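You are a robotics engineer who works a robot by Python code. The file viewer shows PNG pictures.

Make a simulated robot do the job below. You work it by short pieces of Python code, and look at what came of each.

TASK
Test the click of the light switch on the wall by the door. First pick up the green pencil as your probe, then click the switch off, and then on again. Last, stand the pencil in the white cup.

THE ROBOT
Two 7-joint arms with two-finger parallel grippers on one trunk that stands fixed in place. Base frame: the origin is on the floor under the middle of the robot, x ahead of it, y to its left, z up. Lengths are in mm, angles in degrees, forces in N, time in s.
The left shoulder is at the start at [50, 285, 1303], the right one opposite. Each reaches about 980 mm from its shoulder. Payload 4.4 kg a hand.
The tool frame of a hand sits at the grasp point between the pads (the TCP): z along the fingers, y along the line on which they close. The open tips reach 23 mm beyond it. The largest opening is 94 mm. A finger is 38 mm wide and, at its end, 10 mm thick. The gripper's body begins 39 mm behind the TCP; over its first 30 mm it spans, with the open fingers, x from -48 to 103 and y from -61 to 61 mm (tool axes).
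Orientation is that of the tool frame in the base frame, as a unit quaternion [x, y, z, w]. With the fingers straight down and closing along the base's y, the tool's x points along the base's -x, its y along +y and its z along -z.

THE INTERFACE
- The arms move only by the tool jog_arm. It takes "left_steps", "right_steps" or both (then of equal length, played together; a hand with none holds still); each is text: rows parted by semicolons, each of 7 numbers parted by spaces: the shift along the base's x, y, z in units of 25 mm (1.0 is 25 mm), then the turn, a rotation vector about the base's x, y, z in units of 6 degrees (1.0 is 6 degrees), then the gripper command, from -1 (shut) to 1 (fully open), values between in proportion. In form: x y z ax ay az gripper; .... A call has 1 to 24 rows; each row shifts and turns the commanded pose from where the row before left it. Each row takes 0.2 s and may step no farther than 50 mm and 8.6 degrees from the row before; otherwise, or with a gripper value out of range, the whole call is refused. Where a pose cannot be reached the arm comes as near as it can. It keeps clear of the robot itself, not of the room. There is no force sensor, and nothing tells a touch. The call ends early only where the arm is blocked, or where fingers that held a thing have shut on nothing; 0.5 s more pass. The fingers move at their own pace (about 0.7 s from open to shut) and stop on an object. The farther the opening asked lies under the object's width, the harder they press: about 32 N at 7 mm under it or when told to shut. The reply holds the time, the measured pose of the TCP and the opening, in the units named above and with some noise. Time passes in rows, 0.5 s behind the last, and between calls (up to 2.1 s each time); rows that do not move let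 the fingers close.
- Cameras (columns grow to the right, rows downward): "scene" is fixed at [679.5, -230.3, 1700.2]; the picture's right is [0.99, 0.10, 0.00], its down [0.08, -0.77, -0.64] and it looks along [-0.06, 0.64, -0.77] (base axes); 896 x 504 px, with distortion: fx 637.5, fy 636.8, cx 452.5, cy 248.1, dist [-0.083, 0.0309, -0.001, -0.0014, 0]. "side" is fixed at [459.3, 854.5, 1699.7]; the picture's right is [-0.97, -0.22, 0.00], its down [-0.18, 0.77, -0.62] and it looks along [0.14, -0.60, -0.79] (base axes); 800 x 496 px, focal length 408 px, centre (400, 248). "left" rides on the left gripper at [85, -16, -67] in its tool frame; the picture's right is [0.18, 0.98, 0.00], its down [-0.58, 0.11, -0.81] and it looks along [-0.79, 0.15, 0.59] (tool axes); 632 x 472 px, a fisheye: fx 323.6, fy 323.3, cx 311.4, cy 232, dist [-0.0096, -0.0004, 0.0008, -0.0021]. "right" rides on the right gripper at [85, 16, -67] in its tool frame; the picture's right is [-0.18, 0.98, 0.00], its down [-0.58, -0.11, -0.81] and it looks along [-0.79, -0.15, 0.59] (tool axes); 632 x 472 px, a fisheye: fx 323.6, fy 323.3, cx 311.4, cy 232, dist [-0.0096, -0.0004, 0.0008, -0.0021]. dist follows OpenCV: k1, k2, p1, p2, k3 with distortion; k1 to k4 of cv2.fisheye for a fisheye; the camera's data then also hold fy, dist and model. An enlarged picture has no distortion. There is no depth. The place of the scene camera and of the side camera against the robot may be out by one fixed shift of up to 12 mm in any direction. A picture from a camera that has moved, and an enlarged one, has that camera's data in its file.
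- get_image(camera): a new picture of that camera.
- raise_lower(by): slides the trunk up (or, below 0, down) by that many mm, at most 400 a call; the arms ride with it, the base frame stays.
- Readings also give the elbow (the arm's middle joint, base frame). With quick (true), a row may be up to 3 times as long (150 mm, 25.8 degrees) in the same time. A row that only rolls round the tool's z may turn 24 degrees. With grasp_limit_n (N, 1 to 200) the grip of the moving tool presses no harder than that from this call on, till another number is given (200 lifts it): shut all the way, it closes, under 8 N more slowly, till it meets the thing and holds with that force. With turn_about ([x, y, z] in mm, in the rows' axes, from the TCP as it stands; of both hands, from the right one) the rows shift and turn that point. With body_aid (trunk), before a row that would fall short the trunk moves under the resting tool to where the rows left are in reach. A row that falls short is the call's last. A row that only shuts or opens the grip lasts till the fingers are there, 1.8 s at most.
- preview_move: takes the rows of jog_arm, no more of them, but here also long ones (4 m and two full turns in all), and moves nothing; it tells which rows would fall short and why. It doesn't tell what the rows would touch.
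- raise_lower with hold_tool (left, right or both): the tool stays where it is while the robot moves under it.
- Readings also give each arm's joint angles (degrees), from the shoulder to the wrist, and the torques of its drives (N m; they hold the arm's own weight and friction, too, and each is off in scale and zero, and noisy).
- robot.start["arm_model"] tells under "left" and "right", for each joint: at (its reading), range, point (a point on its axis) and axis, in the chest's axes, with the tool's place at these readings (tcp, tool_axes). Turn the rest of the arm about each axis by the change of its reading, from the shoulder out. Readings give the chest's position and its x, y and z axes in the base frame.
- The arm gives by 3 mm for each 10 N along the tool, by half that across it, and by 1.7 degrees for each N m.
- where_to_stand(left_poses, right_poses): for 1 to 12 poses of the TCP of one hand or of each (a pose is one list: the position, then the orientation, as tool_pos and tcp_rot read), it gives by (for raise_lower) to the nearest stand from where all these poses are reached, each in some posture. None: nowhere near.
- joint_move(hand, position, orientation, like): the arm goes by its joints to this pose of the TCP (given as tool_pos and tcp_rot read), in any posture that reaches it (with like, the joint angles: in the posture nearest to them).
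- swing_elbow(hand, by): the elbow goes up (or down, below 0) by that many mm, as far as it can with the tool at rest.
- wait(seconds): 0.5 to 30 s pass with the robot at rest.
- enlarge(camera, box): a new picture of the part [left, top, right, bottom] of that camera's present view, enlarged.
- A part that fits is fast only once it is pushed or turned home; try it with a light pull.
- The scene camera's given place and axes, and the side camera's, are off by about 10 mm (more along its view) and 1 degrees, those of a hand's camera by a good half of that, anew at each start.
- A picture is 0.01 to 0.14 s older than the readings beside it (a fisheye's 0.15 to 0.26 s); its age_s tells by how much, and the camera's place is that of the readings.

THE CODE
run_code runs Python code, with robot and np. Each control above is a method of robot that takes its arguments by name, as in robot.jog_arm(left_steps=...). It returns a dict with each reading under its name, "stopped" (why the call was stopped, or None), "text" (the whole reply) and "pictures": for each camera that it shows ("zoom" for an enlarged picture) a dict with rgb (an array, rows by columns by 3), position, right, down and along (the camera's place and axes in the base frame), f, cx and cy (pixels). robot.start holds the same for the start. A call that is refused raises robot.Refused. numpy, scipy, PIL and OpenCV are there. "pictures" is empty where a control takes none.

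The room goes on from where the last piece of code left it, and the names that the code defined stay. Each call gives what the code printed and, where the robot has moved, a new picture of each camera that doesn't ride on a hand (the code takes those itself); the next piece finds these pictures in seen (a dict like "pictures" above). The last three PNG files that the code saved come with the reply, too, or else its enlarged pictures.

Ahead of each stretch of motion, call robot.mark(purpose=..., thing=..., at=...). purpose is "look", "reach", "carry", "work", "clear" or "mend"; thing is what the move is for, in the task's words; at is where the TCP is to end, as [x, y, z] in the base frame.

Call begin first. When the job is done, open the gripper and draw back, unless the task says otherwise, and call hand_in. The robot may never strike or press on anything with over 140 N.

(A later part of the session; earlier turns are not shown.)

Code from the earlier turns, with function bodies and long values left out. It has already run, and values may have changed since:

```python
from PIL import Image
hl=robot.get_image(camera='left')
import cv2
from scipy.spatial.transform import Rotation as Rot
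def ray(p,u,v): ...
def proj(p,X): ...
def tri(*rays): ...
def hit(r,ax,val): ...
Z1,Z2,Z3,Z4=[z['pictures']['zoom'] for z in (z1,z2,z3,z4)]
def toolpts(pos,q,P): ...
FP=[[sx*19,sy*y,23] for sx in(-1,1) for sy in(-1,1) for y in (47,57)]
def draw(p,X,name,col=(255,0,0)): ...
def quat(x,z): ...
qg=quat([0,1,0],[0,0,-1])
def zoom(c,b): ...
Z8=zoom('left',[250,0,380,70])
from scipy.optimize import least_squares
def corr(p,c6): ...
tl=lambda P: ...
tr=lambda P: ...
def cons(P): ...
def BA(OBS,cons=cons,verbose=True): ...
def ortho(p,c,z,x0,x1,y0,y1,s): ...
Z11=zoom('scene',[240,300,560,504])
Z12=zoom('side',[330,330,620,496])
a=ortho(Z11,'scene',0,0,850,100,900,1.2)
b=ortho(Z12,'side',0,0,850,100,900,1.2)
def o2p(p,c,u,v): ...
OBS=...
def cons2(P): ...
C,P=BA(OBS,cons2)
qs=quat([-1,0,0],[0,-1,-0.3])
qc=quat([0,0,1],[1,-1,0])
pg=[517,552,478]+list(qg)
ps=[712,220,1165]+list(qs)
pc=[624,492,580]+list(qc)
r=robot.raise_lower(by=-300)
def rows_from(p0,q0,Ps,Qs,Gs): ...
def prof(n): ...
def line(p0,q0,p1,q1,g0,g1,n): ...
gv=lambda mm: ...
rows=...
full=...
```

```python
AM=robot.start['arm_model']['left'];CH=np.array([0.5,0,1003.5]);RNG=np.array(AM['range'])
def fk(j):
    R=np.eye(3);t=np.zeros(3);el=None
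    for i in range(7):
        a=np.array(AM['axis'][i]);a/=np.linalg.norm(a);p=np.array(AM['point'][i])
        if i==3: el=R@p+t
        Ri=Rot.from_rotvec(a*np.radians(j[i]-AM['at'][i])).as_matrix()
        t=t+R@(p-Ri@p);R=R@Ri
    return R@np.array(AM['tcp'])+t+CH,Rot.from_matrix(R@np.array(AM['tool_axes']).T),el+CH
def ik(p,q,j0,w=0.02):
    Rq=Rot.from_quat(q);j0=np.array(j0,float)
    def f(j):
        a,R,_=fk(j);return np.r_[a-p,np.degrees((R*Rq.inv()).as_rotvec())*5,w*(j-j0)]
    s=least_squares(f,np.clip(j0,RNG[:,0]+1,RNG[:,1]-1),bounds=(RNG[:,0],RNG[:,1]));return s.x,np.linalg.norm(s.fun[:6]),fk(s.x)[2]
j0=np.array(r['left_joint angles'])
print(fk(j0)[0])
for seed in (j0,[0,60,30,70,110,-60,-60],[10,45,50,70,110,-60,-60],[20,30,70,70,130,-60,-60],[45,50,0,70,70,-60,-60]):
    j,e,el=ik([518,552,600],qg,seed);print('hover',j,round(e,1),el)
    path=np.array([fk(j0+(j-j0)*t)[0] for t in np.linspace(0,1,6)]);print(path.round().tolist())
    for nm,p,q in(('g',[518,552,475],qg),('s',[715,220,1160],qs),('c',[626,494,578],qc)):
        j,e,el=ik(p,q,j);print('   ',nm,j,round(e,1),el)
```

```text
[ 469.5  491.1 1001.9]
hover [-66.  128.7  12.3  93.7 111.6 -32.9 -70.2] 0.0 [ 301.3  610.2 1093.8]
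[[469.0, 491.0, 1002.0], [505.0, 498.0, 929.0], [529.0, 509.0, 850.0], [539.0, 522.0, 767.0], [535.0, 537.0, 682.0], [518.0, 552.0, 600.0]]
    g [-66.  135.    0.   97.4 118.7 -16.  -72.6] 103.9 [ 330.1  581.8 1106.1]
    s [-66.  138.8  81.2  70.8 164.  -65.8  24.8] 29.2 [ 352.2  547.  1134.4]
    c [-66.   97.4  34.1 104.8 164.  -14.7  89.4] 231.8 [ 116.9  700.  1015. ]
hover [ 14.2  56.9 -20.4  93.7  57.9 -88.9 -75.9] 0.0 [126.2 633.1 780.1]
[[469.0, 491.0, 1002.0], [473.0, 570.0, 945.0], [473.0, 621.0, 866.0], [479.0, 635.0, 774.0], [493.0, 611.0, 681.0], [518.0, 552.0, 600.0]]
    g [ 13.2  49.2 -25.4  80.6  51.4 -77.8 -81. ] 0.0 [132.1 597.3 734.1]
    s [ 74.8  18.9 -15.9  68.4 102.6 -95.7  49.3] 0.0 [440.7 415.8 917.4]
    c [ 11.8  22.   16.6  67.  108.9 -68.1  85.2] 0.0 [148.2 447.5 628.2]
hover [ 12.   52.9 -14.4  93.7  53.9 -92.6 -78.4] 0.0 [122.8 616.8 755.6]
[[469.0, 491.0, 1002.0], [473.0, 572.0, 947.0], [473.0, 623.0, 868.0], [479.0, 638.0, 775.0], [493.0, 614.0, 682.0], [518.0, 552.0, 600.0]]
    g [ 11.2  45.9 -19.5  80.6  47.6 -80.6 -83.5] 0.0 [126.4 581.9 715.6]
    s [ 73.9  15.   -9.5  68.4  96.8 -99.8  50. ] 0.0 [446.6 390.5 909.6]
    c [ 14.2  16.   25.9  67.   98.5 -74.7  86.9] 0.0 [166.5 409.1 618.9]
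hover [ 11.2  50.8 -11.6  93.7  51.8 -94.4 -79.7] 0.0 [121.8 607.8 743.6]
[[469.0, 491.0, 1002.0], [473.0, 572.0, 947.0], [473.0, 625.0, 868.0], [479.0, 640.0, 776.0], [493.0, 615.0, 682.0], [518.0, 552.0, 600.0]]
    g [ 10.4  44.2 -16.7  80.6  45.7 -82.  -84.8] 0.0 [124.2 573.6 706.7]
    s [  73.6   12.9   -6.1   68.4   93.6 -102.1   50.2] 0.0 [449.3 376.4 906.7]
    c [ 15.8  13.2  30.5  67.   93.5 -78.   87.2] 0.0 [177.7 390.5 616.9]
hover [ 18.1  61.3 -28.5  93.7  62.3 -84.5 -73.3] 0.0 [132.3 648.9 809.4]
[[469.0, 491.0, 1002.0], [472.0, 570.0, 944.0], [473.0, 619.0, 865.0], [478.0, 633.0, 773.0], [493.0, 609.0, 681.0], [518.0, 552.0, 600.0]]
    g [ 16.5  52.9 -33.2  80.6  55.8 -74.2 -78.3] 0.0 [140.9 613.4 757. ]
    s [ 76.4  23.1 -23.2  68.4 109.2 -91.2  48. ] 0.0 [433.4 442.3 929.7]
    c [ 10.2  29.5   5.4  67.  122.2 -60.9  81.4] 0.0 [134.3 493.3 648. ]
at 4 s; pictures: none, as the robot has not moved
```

```python
robot.mark(purpose='reach',thing='green pencil',at=[518,552,475])
r=robot.joint_move(hand='left',position=[518,552,580],orientation=[float(a) for a in qg],like=[18,60,-29,92,61,-83,-74]); print(r['text'])
r1=r
H1=robot.get_image(camera='left')['pictures']['left']
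im=H1['rgb'].copy()
uv=proj(corr(H1,C['left']),[P['ptip'],P['pend'],P['cuprim']]);print(uv)
Image.fromarray(im).save('a.png')
```

```text
clock: 7.0
left_tool_pos: [518.5, 551.5, 580.5]
left_tcp_rot: [0.709, 0.706, -0.001, 0.001]
left_opening: 93.8
left_joint angles: [17.8, 60.1, -29.5, 91.8, 61.4, -82.9, -74.3]
left_joint torques: [14.66, 21.28, 11.58, 5.89, -0.06, 0.06, -0.02]
left_elbow: [133.5, 640.2, 800.4]
right_tool_pos: [432.6, 19.7, 947.9]
right_tcp_rot: [0.0, 1.0, 0.001, 0.0]
right_opening: 94.3
right_joint angles: [102.8, 15.9, -87.3, 110.6, -76.3, 91.4, -84.8]
right_joint torques: [24.47, 0.3, 12.62, -2.77, -0.25, -0.23, 0.09]
right_elbow: [447.9, -381.0, 1098.1]
trunk travel left (down, up): [-83.0, 481.0]
chest position: [1.0, -0.4, 1002.5]
chest axes: [[1.0, -0.0001, 0.0], [0.0001, 1.0, 0.0], [0.0, 0.0, 1.0]]
[[323.4 -25.6]
 [281.6 184.6]
 [464.4 255.5]]
at 7 s; pictures: scene, side, a.png
```

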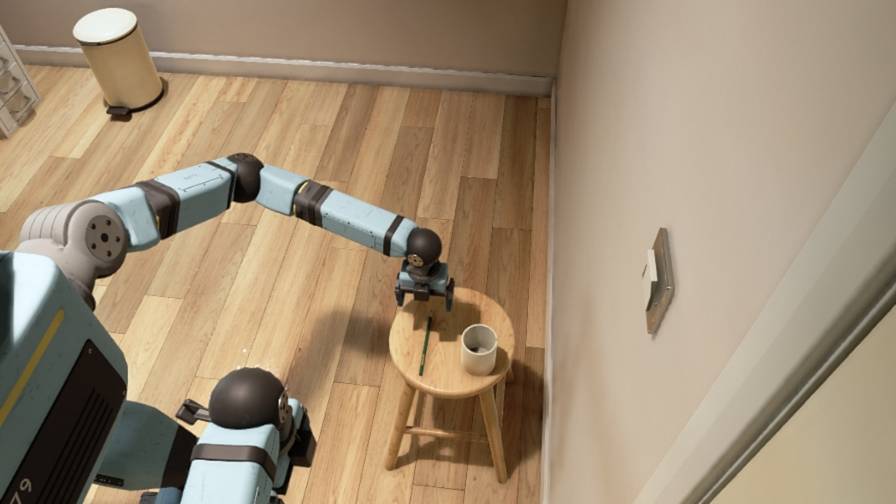

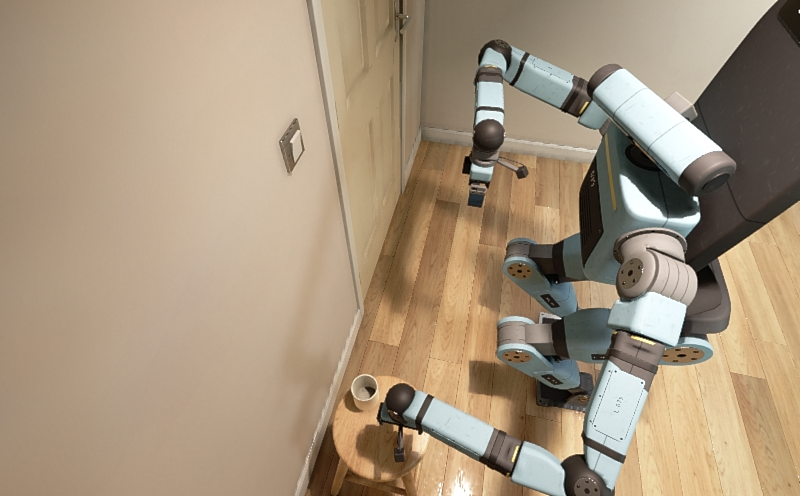

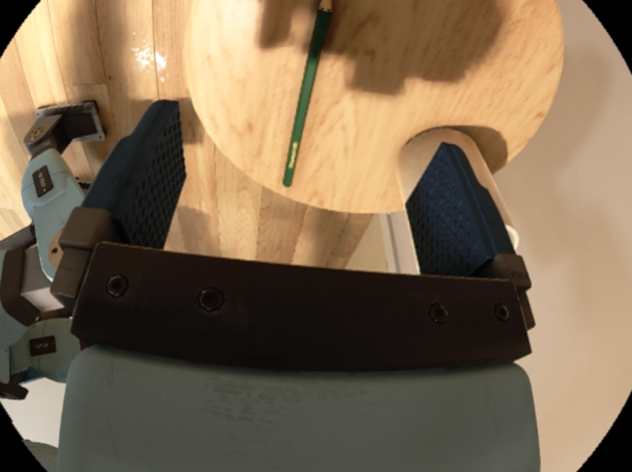

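```python
Z13=zoom('left',[230,0,380,200]);Z14=zoom('scene',[380,270,500,380]);Z15=zoom('side',[345,370,435,440])
L=toolpts(r1['left_tool_pos'],r1['left_tcp_rot'],FP)
draw(corr(Z13,C['left']),[P['pcone'],P['pend']],'a.png');draw(corr(Z14,C['scene']),L,'b.png');draw(corr(Z15,C['side']),L,'c.png')
print(proj(corr(Z14,C['scene']),L))
```

```text
[[285.1 172.8]
 [264.3 170.8]
 [481.5 192.3]
 [502.5 194.4]
 [298.3 108.6]
 [277.9 106.6]
 [491.4 127.3]
 [512.1 129.3]]
at 7 s; pictures: a.png, b.png, c.png
```

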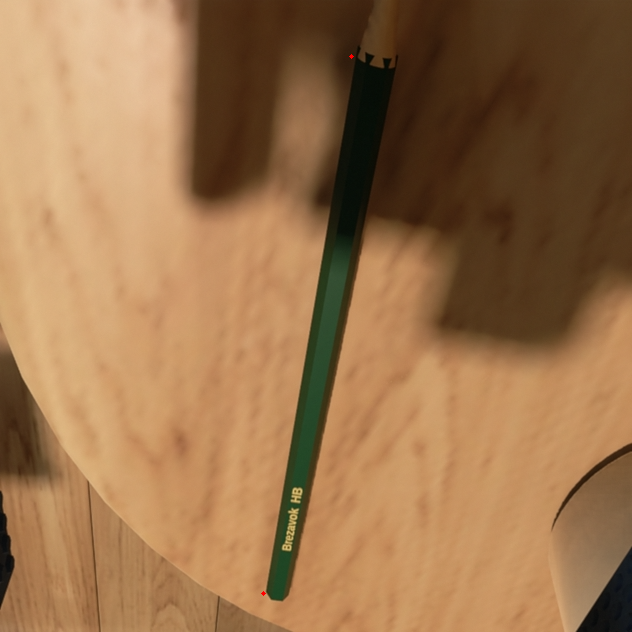

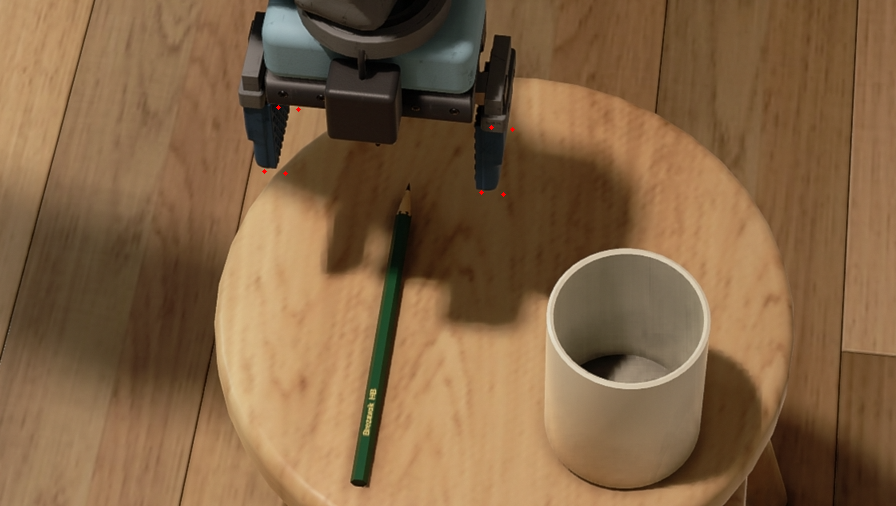

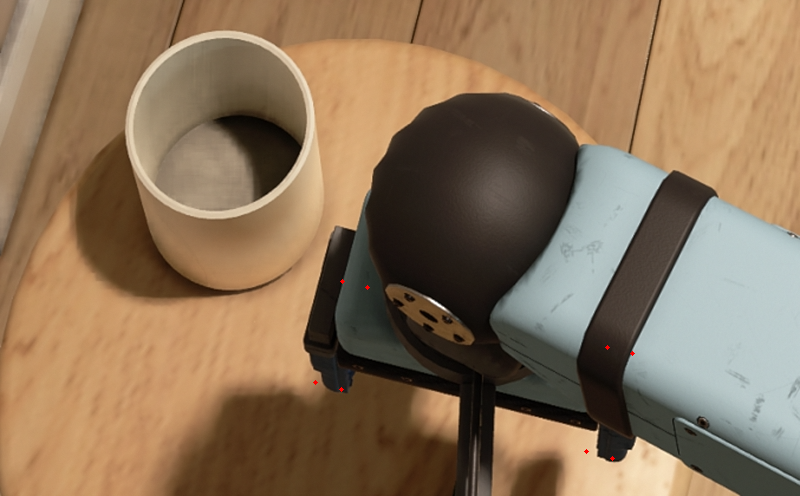

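```python
t1=lambda P:toolpts(r1['left_tool_pos'],r1['left_tcp_rot'],P)
OBS+=[('scene',Z14,t1([-18,-52,22]),266,168,1),('scene',Z14,t1([-18,52,22]),487,190,1),('side',Z15,t1([18.5,52,21.5]),337,392,1),('side',Z15,t1([18.5,-52,21.5]),611,461,1),
('left',Z13,'pcone',377,57,1),('left',Z13,'pend',278,594,1)]
def cons3(P): return cons2(P)+[(P['pcone'][2]-P['pend'][2])/.3,(P['ptip'][2]-P['pend'][2])/.3]
C,P=BA(OBS,cons3)
print(np.linalg.norm(P['ptip']-P['pend']))
print(H1['position'],Z13['position'],t1([85,-16,-67]))
```

```text
scene [-14.09, 9.07, -3.28, 0.42, -0.41, -0.74] [1.9 1.7 2.1 0.1 0.1 0.2]
side [9.46, -4.01, -0.41, 0.0, -0.23, -0.03] [2.2 1.8 2.8 0.1 0.2 0.2]
left [0.77, 5.67, 4.26, -0.32, 0.41, 0.03] [1.  1.1 1.7 0.1 0.3 0.3]
right [3.13, -3.21, 5.34, -0.58, -0.02, 0.13] [1.2 1.1 1.9 0.2 0.2 0.2]
cuprim [643.8 478.9 545. ] [0.9 1.  1.9]
f_joint [779.  809.9   0.1] [2.2 2.7 1.5]
f_knot [ 87.9 278.3   0.1] [2.5 2.7 1.5]
pcone [522.7 582.9 454.5] [0.8 0.8 1.3]
pend [522.4 429.2 454.4] [0.8 0.9 1.3]
plate bot +y [ 840.1  241.5 1101.2] [1.4 1.8 1.8]
plate bot -y [ 839.9  159.2 1102.3] [1.6 1.8 1.8]
plate top +y front [ 840.1  241.9 1185.4] [1.4 1.9 1.7]
plate top -y front [ 840.   159.4 1185.6] [1.6 1.9 1.9]
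ptip [522.4 603.4 454.4] [0.9 1.  1.3]
rocker bot +y [ 835.3  223.  1116.8] [1.5 1.9 1.8]
rocker bot -y [ 835.   178.9 1116.6] [1.6 1.8 1.8]
rocker top +y back [ 834.1  222.3 1171.2] [1.5 2.  1.8]
rocker top +y front [ 828.5  222.3 1170.3] [1.5 2.  1.8]
rocker top -y back [ 834.2  179.3 1171.5] [1.6 2.  1.9]
rocker top -y front [ 828.3  179.1 1170.7] [1.6 2.  1.9]
res [0.6 0.6 0.5 0.5 1.  1.2 0.1 0.3 0.3 0.3 0.4 0.3 0.1 0.2 0.5 0.5 0.2 0.2
 0.1 0.1 0.3 0.3 0.1 0.1 0.2 0.1 0.2 0.2 0.4 0.6 0.2 0.2 0.4 0.1 0.2 0.5
 0.2 0.3 0.4 0.2 0.4 0.6 0.6 0.7 0.2 0.5 0.7 0.3 0.6 0.1 0.1 0.5 0.4 0.6
 1.2 0.6 0.9 0.2 0.8]
174.2381135593304
[503.  637.2 646.8] [503.  637.2 646.8] [502.9 636.8 647.3]
at 7 s; pictures: none, as the robot has not moved
```

```python
def go(p1,q1,g0,g1,n,p0=None,q0=None,**kw):
    global r,CP,CQ
    p0=CP if p0 is None else p0;q0=CQ if q0 is None else q0
    rows=rows_from(p0,q0,*line(p0,q0,p1,q1,g0,g1,n))
    r=robot.jog_arm(left_steps=rows,**kw);CP=np.array(p1,float);CQ=np.array(q1)
    show(r);return r
def show(r): print(r['stopped'],r['clock'],r['left_tool_pos'],r['left_tcp_rot'],r['left_opening'],r['left_joint angles'],r['left_joint torques'])
CP=np.array([518.2,551.8,580.2]);CQ=qg
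robot.mark(purpose='reach',thing='green pencil',at=[522.5,554,474.5])
r2=go([522.5,554,486],qg,1,gv(30),6)
H2=robot.get_image(camera='left')['pictures']['left'];Image.fromarray(H2['rgb']).save('a.png')
Z16=zoom('left',[200,20,420,290]);Z17=zoom('scene',[395,285,475,380])
draw(corr(Z16,C['left']),[P['pcone'],P['pend'],P['ptip']],'b.png');draw(corr(Z17,C['scene']),toolpts(r2['left_tool_pos'],r2['left_tcp_rot'],[[-18,-20,22],[-18,20,22]]),'c.png')
```

```text
None 8.7 [522.7, 554.2, 486.6] [0.706, 0.708, -0.001, 0.0] 30.0 [17.3, 53.4, -33.1, 81.1, 56.3, -75.2, -78.1] [15.43, 20.05, 10.1, 5.84, -0.18, 0.07, 0.01]
at 9 s; pictures: scene, side, a.png, b.png, c.png
```

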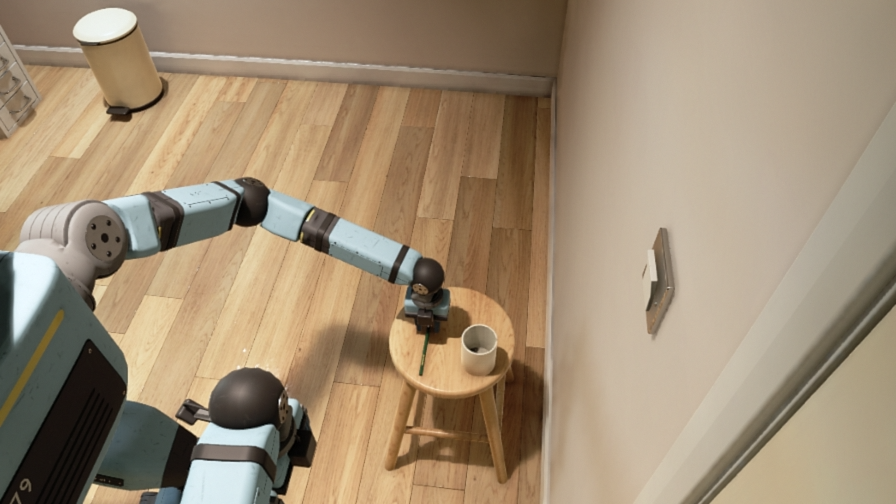

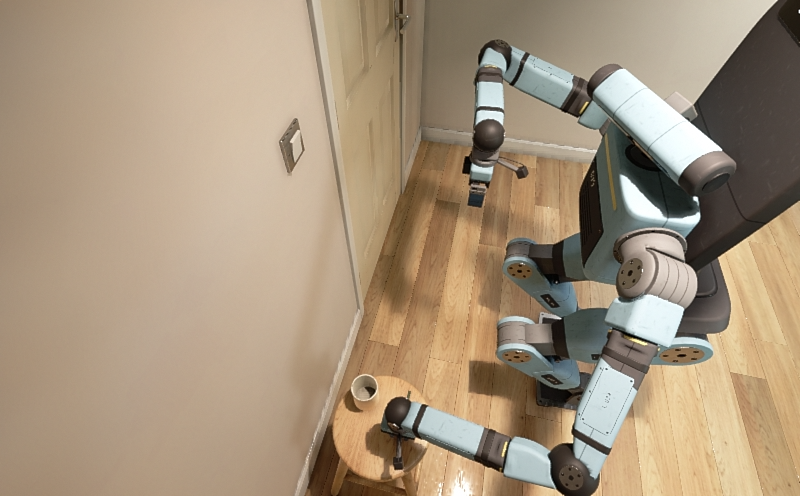

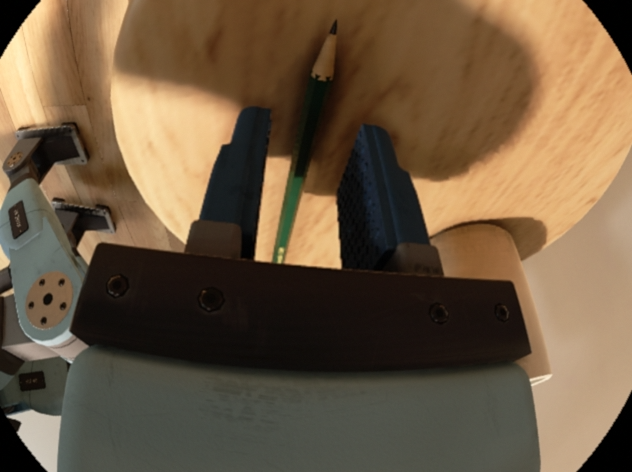

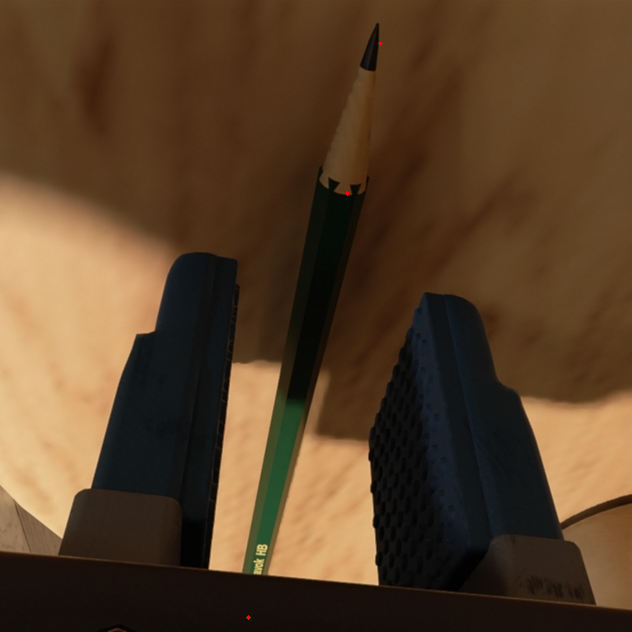

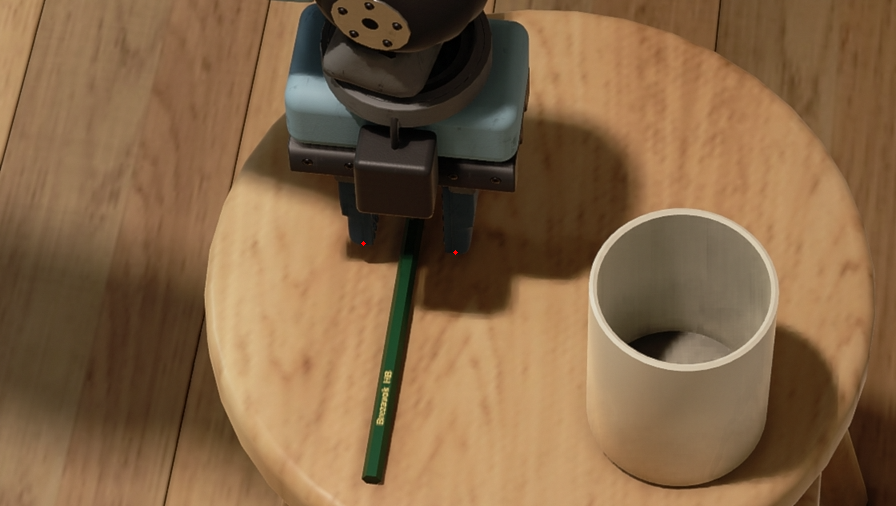

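```python
t2=lambda P:toolpts(r2['left_tool_pos'],r2['left_tcp_rot'],P)
OBS+=[('scene',Z17,t2([-18,-20,22]),361,243,1),('scene',Z17,t2([-18,20,22]),456,253,1),
('left',Z16,'pcone',343,177,.5),('left',Z16,'ptip',378,23,.5),('left',Z16,t2([18.5,-15.7,22]),237,260,1),('left',Z16,t2([18.5,15.7,22]),424,293,1)]
C,P=BA(OBS,cons3)
print(np.linalg.norm(P['ptip']-P['pend']))
a=hit(ray(corr(Z16,C['left']),318,180),2,P['pcone'][2]);b=hit(ray(corr(Z16,C['left']),367,187),2,P['pcone'][2]);print(a,b)
```

```text
scene [-13.93, 9.14, -3.3, 0.42, -0.42, -0.74] [1.8 1.7 2.  0.1 0.1 0.2]
side [9.49, -4.26, -0.51, -0.02, -0.23, -0.04] [2.2 1.8 2.8 0.1 0.2 0.2]
left [1.17, 6.63, 5.4, -0.17, 0.32, 0.11] [0.6 0.8 1.4 0.1 0.2 0.3]
right [3.11, -3.18, 5.34, -0.57, -0.02, 0.12] [1.2 1.1 1.9 0.2 0.2 0.2]
cuprim [643.7 479.1 544.7] [0.8 1.  1.8]
f_joint [778.4 809.8   0.1] [2.1 2.6 1.5]
f_knot [ 87.7 278.5   0. ] [2.4 2.6 1.5]
pcone [522.4 583.3 454. ] [0.6 0.6 1. ]
pend [522.4 429.2 453.9] [0.8 0.8 1. ]
plate bot +y [ 840.2  241.5 1101. ] [1.4 1.8 1.8]
plate bot -y [ 840.   159.3 1102.2] [1.6 1.8 1.8]
plate top +y front [ 840.2  242.  1185.3] [1.4 1.9 1.7]
plate top -y front [ 840.1  159.4 1185.5] [1.6 1.9 1.9]
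ptip [522.3 604.  453.9] [0.6 0.7 1. ]
rocker bot +y [ 835.3  223.1 1116.7] [1.5 1.9 1.8]
rocker bot -y [ 835.1  179.  1116.5] [1.6 1.8 1.8]
rocker top +y back [ 834.2  222.4 1171.1] [1.5 2.  1.8]
rocker top +y front [ 828.6  222.4 1170.2] [1.5 1.9 1.8]
rocker top -y back [ 834.3  179.4 1171.3] [1.6 2.  1.9]
rocker top -y front [ 828.4  179.2 1170.6] [1.6 2.  1.8]
res [0.8 0.2 0.6 0.3 1.  1.4 0.2 0.4 0.3 0.3 0.4 0.3 0.1 0.2 0.5 0.5 0.2 0.2
 0.1 0.1 0.3 0.3 0.1 0.1 0.2 0.1 0.2 0.2 0.6 0.6 0.2 0.1 0.4 0.1 0.1 0.5
 0.2 0.3 0.3 0.1 0.3 0.8 0.4 1.2 0.4 0.5 0.7 0.3 0.6 0.  0.  0.3 0.3 0.6
 1.1 0.9 1.1 1.6 0.3 0.7 0.7 1.1 0.3 0.3 0.2]
174.89124417395533
[518.3 582.6 454. ] [526.2 583.  454. ]
at 9 s; pictures: none, as the robot has not moved
```

```python
pG=np.array([522.3,554,473.8])
Ps,Qs,Gs=line(CP,CQ,pG,qg,gv(30),gv(22),2)
rows=rows_from(CP,CQ,Ps+[pG,pG],Qs+[qg,qg],Gs+[-1,-1])
r=robot.jog_arm(left_steps=rows);CP=pG;show(r);r3=r
Z18=zoom('left',[200,20,420,290]);Z19=zoom('scene',[395,285,475,380])
```

```text
None 10.1 [522.3, 554.3, 474.5] [0.706, 0.708, 0.0, -0.001] 6.6 [17.3, 52.6, -33.5, 79.6, 55.8, -74.3, -78.7] [15.81, 19.62, 9.98, 6.18, -0.12, 0.01, -0.06]
at 10 s; pictures: scene, side, 042_zoom.png, 043_zoom.png
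```

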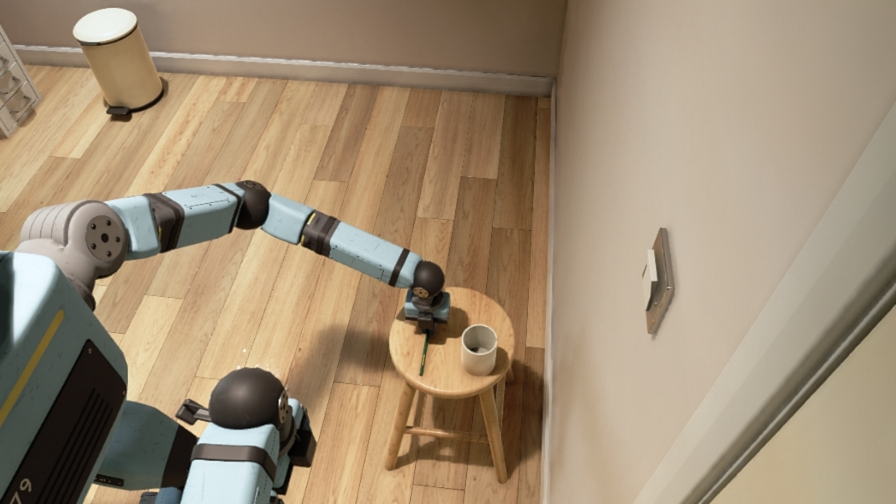

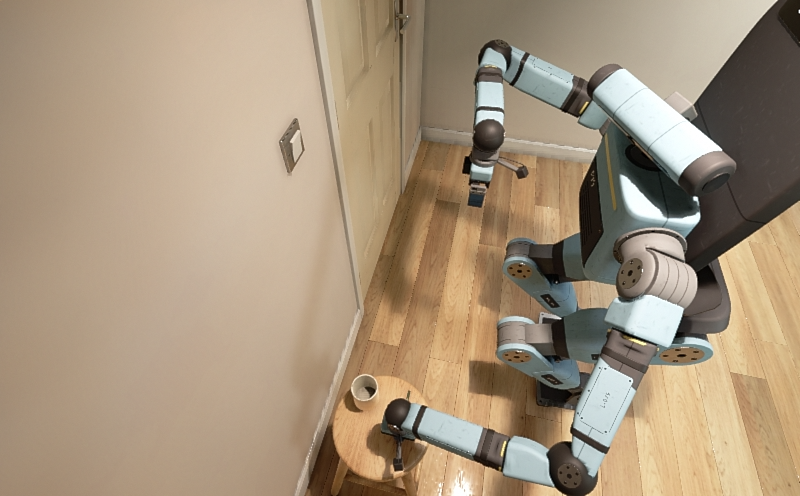

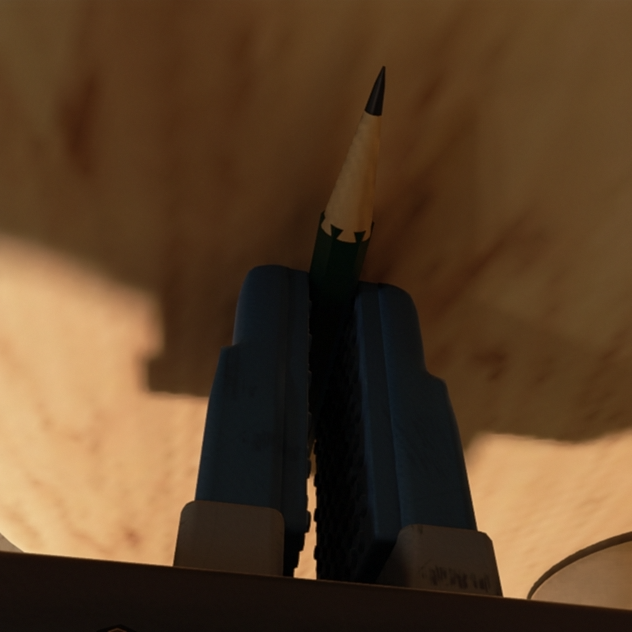

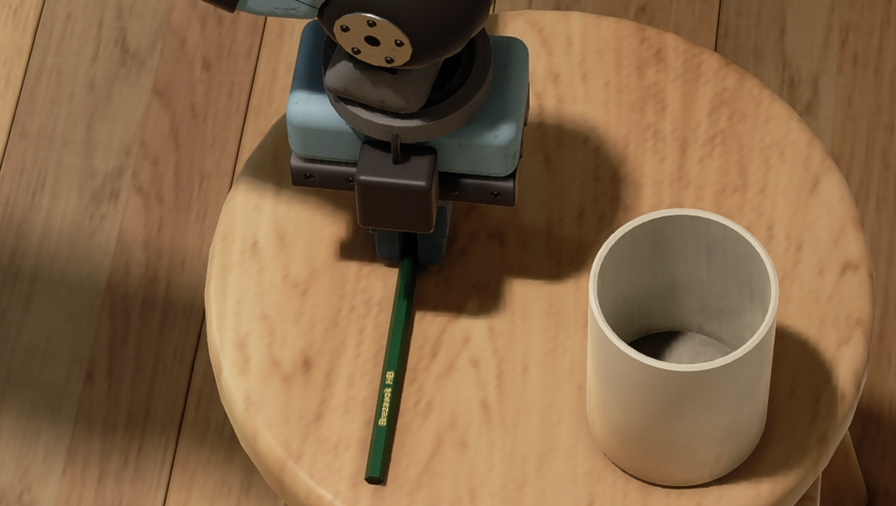

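```python
E=np.array([-125.,0,20.5])
def tcp_for(end,q): return np.array(end,float)-Rot.from_quat(q).apply(E)
def bez(ctrl,m=400):
    t=np.linspace(0,1,m)[:,None];c=[np.array(a,float) for a in ctrl]
    return (1-t)**3*c[0]+3*t*(1-t)**2*c[1]+3*t*t*(1-t)*c[2]+t**3*c[3]
def curve(ctrl,q0,q1,n,a0=0,a1=1):
    B=bez(ctrl);L=np.r_[0,np.cumsum(np.linalg.norm(np.diff(B,axis=0),axis=1))];s=prof(n)
    Ps=[np.array([np.interp(t*L[-1],L,B[:,k]) for k in range(3)]) for t in s]
    R0=Rot.from_quat(q0);rv=(Rot.from_quat(q1)*R0.inv()).as_rotvec()
    Qs=[(Rot.from_rotvec(rv*np.clip((t-a0)/(a1-a0),0,1))*R0).as_quat() for t in s]
    return Ps,Qs
def chk(rows):
    A=np.array([[float(a) for a in x.split()] for x in rows.split(';')]);print(len(A),'rows, max step',np.linalg.norm(A[:,:3],axis=1).max()*25,np.linalg.norm(A[:,3:6],axis=1).max()*6)
pS=tcp_for([810,200.8,1161],qs);print(pS)
Ps,Qs=curve([CP,CP+[0,0,380],pS+[-160,60,-60],pS],qg,qs,22,0.11,0.97)
rowsA=rows_from(CP,CQ,Ps,Qs,[-1]*22);chk(rowsA)
for p,q in zip(Ps,Qs): print(p,toolpts(p,q,E))
print(robot.preview_move(left_steps=rowsA)['text'])
idx=[3,7,11,15,18,21]
for nm,q in (('45',qc),('20',quat([0,0,1],[1,-.4,0])),('70',quat([0,0,1],[.4,-1,0]))):
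    ex=[tcp_for([837,201,1161],qs),tcp_for([837,201,1126],qs),tcp_for([780,220,1120],qs),tcp_for([644,479,600],q),tcp_for([644,479,455],q)]
    full=rows_from(CP,CQ,[Ps[i] for i in idx]+ex,[Qs[i] for i in idx]+[qs]*3+[q]*2,[-1]*11)
    print(nm,robot.preview_move(left_steps=full)['text'])
```

```text
[ 685.   220.4 1166.9]
22 rows, max step 43.950110352534956 6.785840820414225
[522.3 553.9 484.8] [522.3 428.9 464.3]
[522.3 553.3 506.8] [522.3 428.3 486.3]
[522.4 551.2 539.7] [522.4 426.2 519.2]
[522.5 546.4 583.3] [526.2 421.  565.9]
[522.9 539.1 626.7] [536.  413.5 616.4]
[523.5 529.4 669.5] [546.4 404.9 665.7]
[524.5 517.5 711.8] [557.4 395.2 713.8]
[526.  503.4 753.4] [569.  384.5 760.5]
[528.  487.3 794.3] [581.1 372.8 805.4]
[530.8 469.2 834.2] [593.8 360.3 848.7]
[534.4 449.3 873.2] [607.  346.9 890. ]
[539.1 427.7 911.2] [620.8 332.7 929.3]
[545.1 404.7 948.2] [635.3 317.7 966.5]
[552.6 380.2 983.9] [ 650.8  302.1 1001.6]
[ 562.2  354.7 1018.4] [ 667.4  285.9 1034.3]
[ 574.3  328.3 1051.4] [ 685.6  269.2 1064.6]
[ 589.7  301.5 1082.6] [ 706.   252.4 1092.2]
[ 609.3  275.  1111.6] [ 729.7  236.  1116.7]
[ 634.4  250.  1137.5] [ 757.8  221.1 1137.2]
[ 657.7  233.5 1153.9] [ 782.5  212.1 1149.2]
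[ 675.5  224.3 1163. ] [ 800.5  204.7 1157.1]
[ 685.   220.4 1166.9] [ 810.   200.8 1161. ]
every row is in reach
45 every row is in reach
20 every row is in reach
70 every row is in reach
at 10 s; pictures: scene, side
```

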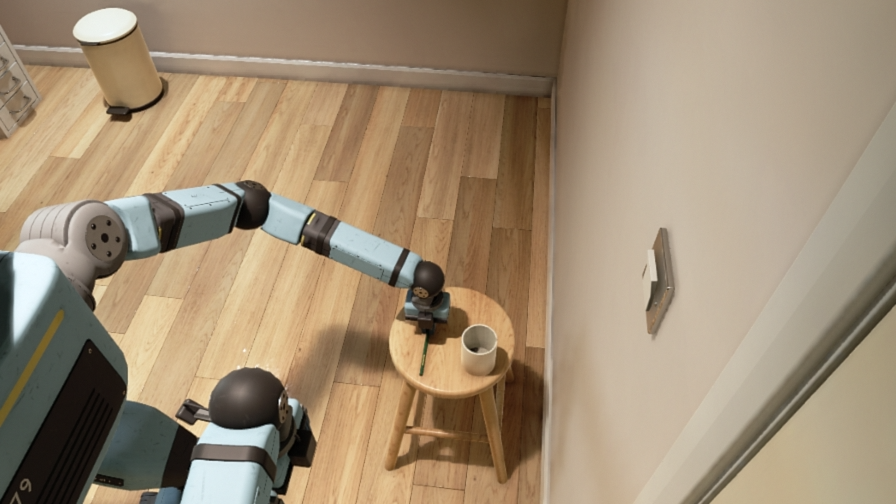

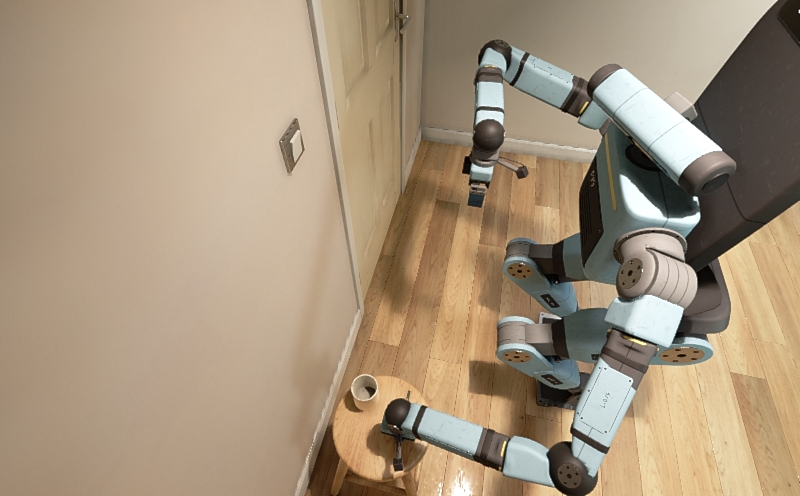

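```python
qs=quat([-1,0,0],[0,-1,-0.15])
pS=tcp_for([810,200.8,1161],qs)
Ps,Qs=curve([CP,CP+[0,0,380],pS+[-160,60,-60],pS],qg,qs,22,0.11,0.97)
rowsA=rows_from(CP,CQ,Ps,Qs,[-1]*22);chk(rowsA)
t=robot.preview_move(left_steps=rowsA)['text'];print(t)
if 'every row is in reach' in t:
    robot.mark(purpose='carry',thing='green pencil to the light switch',at=[float(a) for a in pS])
    r=robot.jog_arm(left_steps=rowsA);CP=pS;CQ=qs;show(r);r4=r;print(r['left_elbow'],r['chest position'])
    Z20=zoom('scene',[540,215,700,345]);Z21=zoom('side',[265,105,365,185])
    H3=robot.get_image(camera='left')['pictures']['left']
    t4=lambda P:toolpts(r4['left_tool_pos'],r4['left_tcp_rot'],P)
    print(proj(corr(Z20,C['scene']),t4(E)),proj(corr(Z21,C['side']),t4(E)))
    draw(corr(Z20,C['scene']),t4([E,E+[175,0,0]]),'a.png');draw(corr(Z21,C['side']),t4([E]),'b.png');Image.fromarray(H3['rgb']).save('c.png')
```

```text
22 rows, max step 43.81281098320444 7.050728056023718
every row is in reach
None 15.0 [683.6, 222.6, 1165.3] [0.001, 0.759, -0.651, 0.0] 6.6 [77.1, 34.1, -36.9, 76.8, 128.3, -75.4, 45.5] [29.08, 3.55, 9.75, 4.71, 0.52, 0.65, 0.0]
[398.7, 512.1, 938.0] [0.9, -0.4, 1003.3]
[[480.2 201.7]] [[343.3 226.1]]
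at 15 s; pictures: scene, side, a.png, b.png, c.png
```

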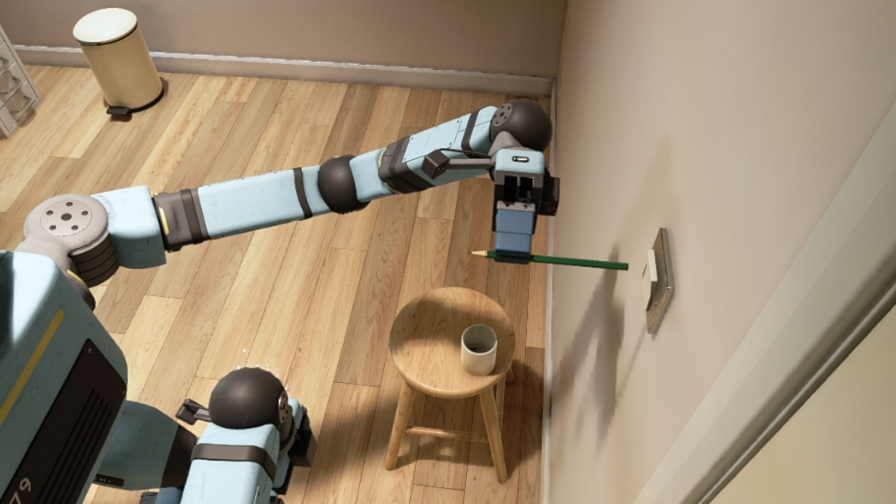

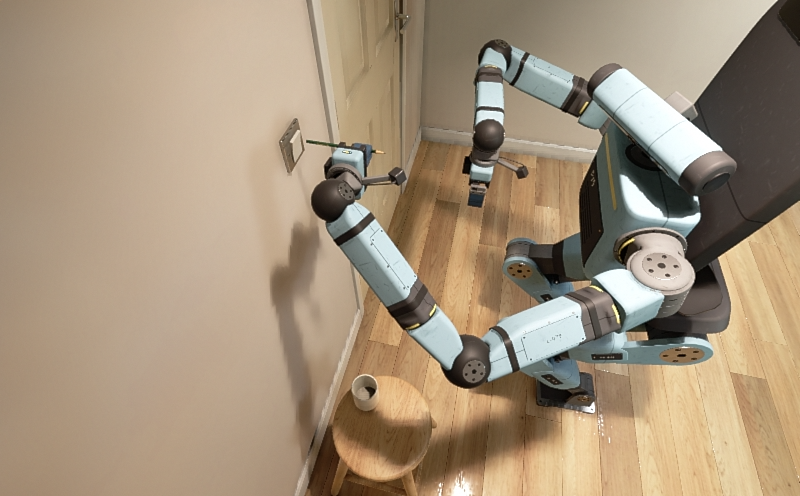

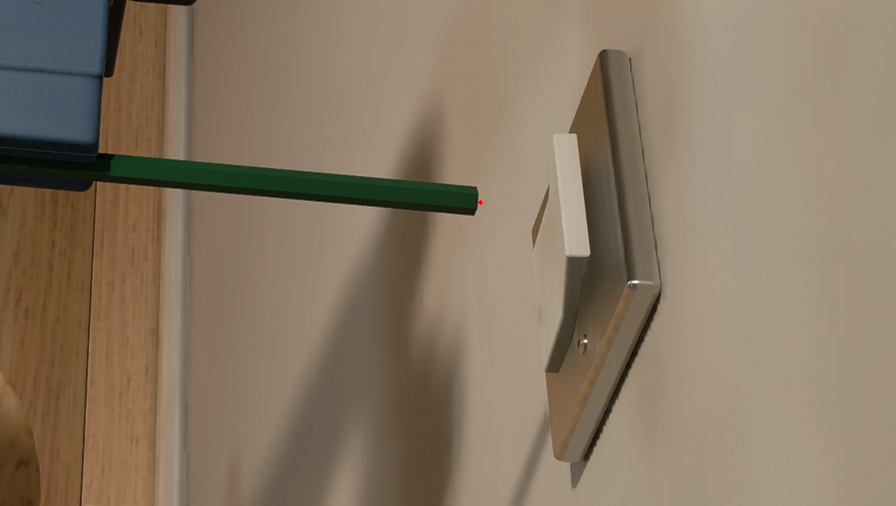

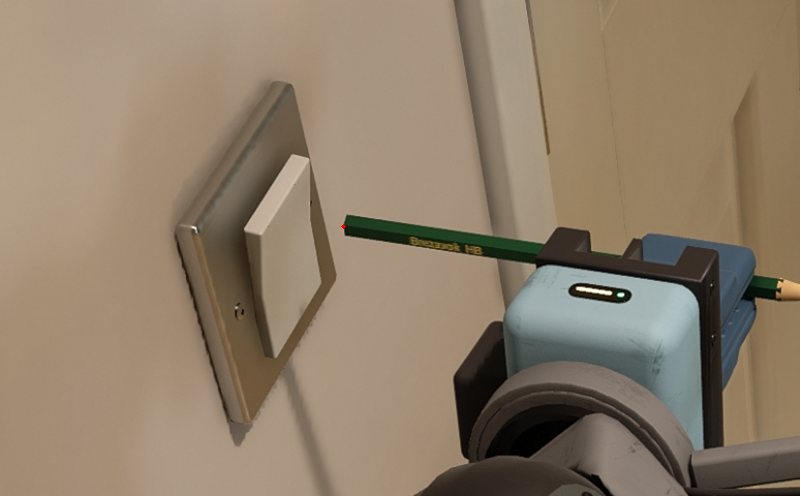

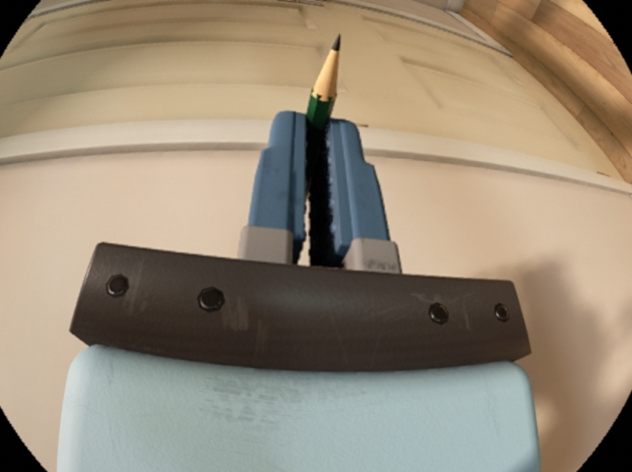

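```python
sc=lambda p,u,v:ray(corr(p,C['scene']),u,v); sd=lambda p,u,v:ray(corr(p,C['side']),u,v)
end,e=tri(sc(Z20,477,201),sd(Z21,345.5,225));print(end,e,t4(E),CP)
Z22=zoom('scene',[610,240,690,320])
for u,v in((411,256),(408,300),(405,322),(389,371)): print(hit(sc(Z1,u,v),1,179.1))
a=Z22['rgb'][100:480,330:650].astype(float);a=np.clip((a-60)*2,0,255).astype(np.uint8)
Image.fromarray(a).resize((960,1140),Image.LANCZOS).save('a.png')
```

```text
[ 807.7  202.  1162.8] [0.08150264648215023, 0.08150264648212671] [ 808.6  202.1 1162.3] [ 685.   221.1 1164. ]
[ 828.6  179.1 1170.3]
[ 832.4  179.1 1150.7]
[ 834.   179.1 1140.5]
[ 835.2  179.1 1116.6]
at 15 s; pictures: a.png
```

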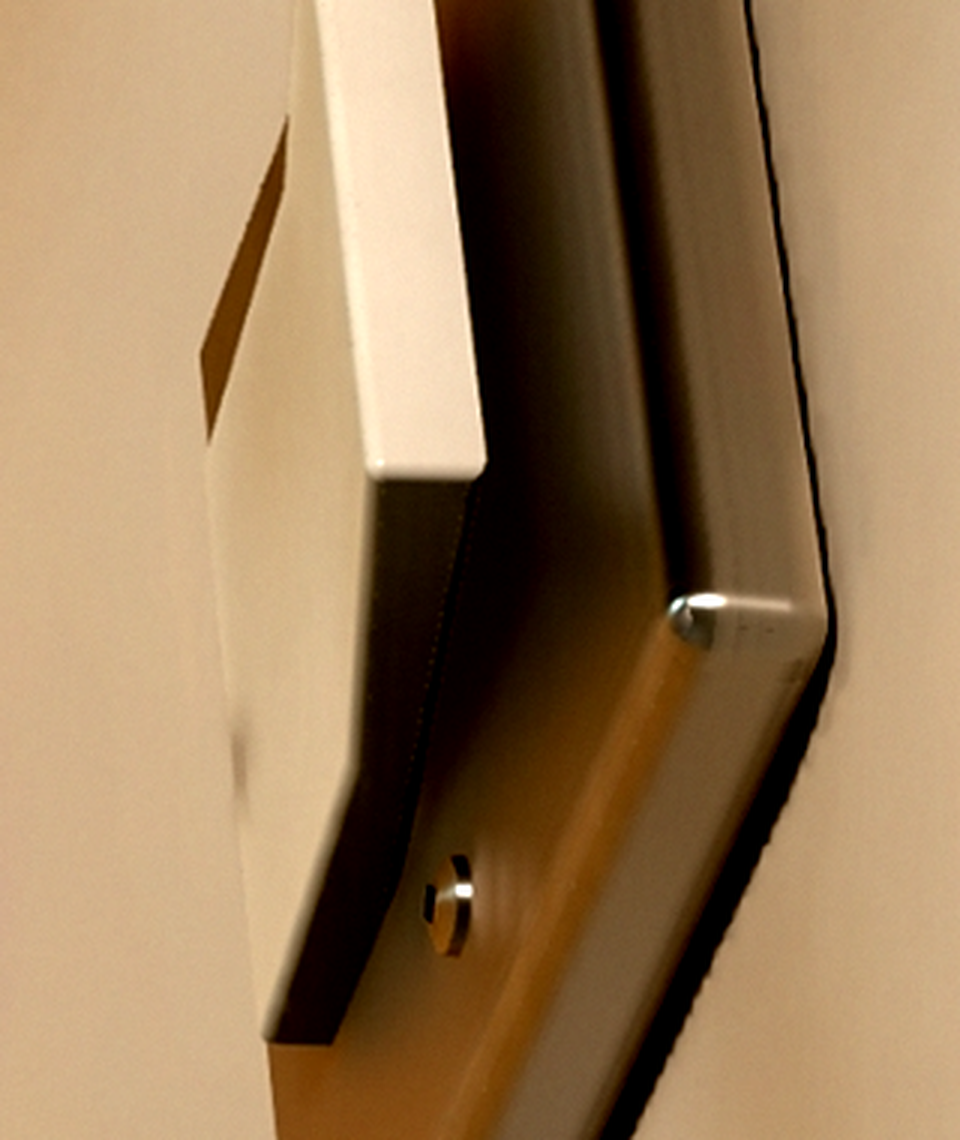

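```python
def steps(D,g=-1,**kw):
    global r,CP
    D=np.array(D,float);rows='; '.join('%.4f %.4f %.4f 0 0 0 %.3f'%(*(d/25),g) for d in D)
    r=robot.jog_arm(left_steps=rows,**kw);CP=CP+D.sum(0);show(r);return r
D=[[7,-.3,-.4],[9,-.4,-.4],[5,0,0],[3,0,0],[2.7,0,0]]
robot.mark(purpose='work',thing='light switch (click off)',at=[float(a) for a in CP+np.sum(D,0)])
r5=steps(D)
Z23=zoom('scene',[540,215,700,345]);Z24=zoom('side',[265,105,365,185])
```

```text
None 16.2 [709.0, 220.2, 1165.7] [0.001, 0.76, -0.65, -0.001] 6.6 [79.2, 31.7, -38.4, 70.4, 128.4, -77.2, 42.5] [28.94, 3.22, 8.51, 3.14, -0.12, 1.66, -0.07]
at 16 s; pictures: scene, side, 058_zoom.png, 059_zoom.png
```

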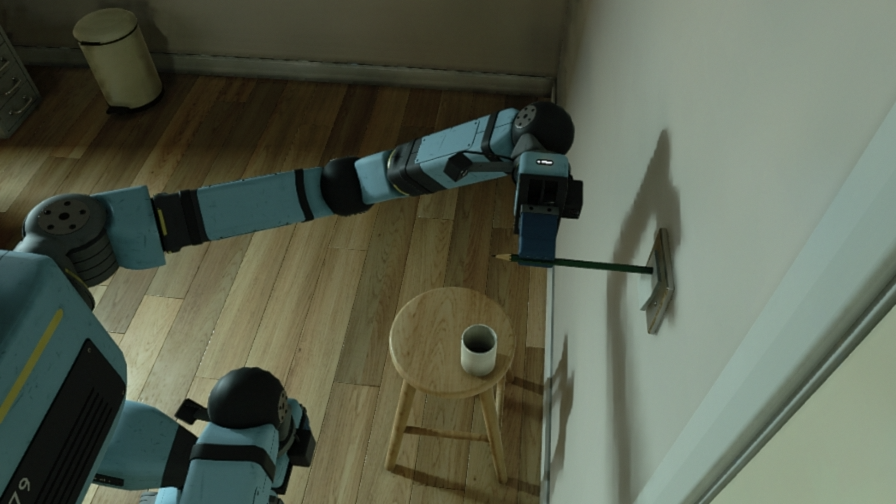

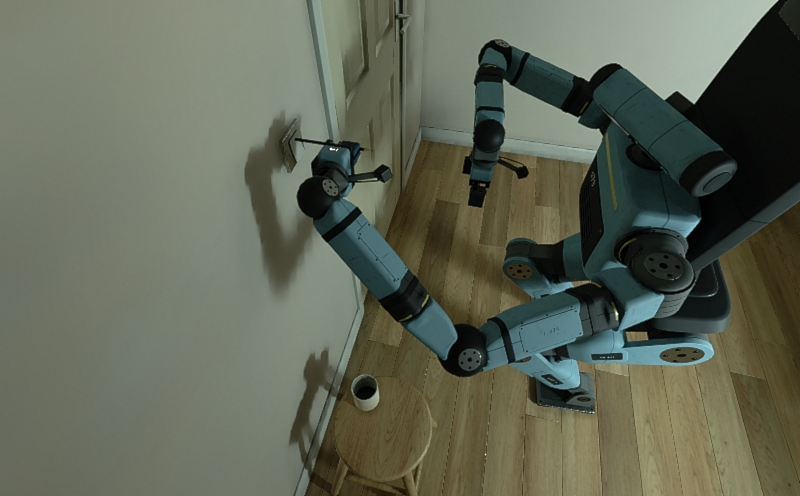

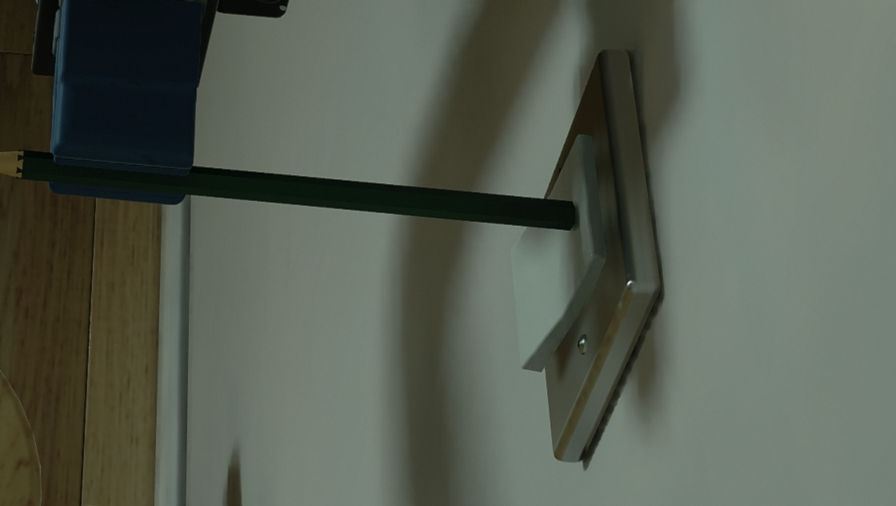

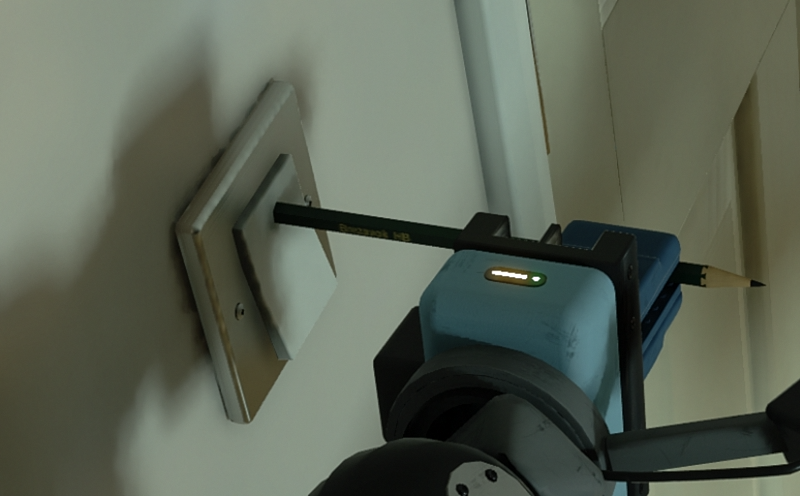

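```python
end,e=tri(sc(Z23,574,216),sd(Z24,275,212));print(end,e,CP, hit(sc(Z23,523,369),1,179.1))
dz=1125-end[2];print(dz)
assert -42<dz<-33
D=[[-8,0,0],[-8,0,dz*.15],[-3,0,dz*.35],[2,0,dz*.35],[6,0,dz*.15],[5,0,0],[3.3,0,0],[2.7,0,0]]
robot.mark(purpose='work',thing='light switch (click on)',at=[float(a) for a in CP+np.sum(D,0)])
r6=steps(D)
Z25=zoom('scene',[540,215,700,345]);Z26=zoom('side',[265,105,365,185]);Z27=zoom('left',[200,20,420,290])
```

```text
[ 834.3  200.1 1162.3] [0.05755776806627551, 0.05755776806659412] [ 711.7  220.4 1163.2] [ 828.9  179.1 1116.9]
-37.31157277838952
None 18.1 [709.7, 220.9, 1125.6] [0.0, 0.759, -0.652, -0.003] 6.6 [74.8, 32.5, -37.5, 72.8, 127.8, -76.5, 40.5] [29.79, 4.45, 9.24, 4.64, 0.08, 1.57, -0.1]
at 18 s; pictures: scene, side, 062_zoom.png, 063_zoom.png, 064_zoom.png
```

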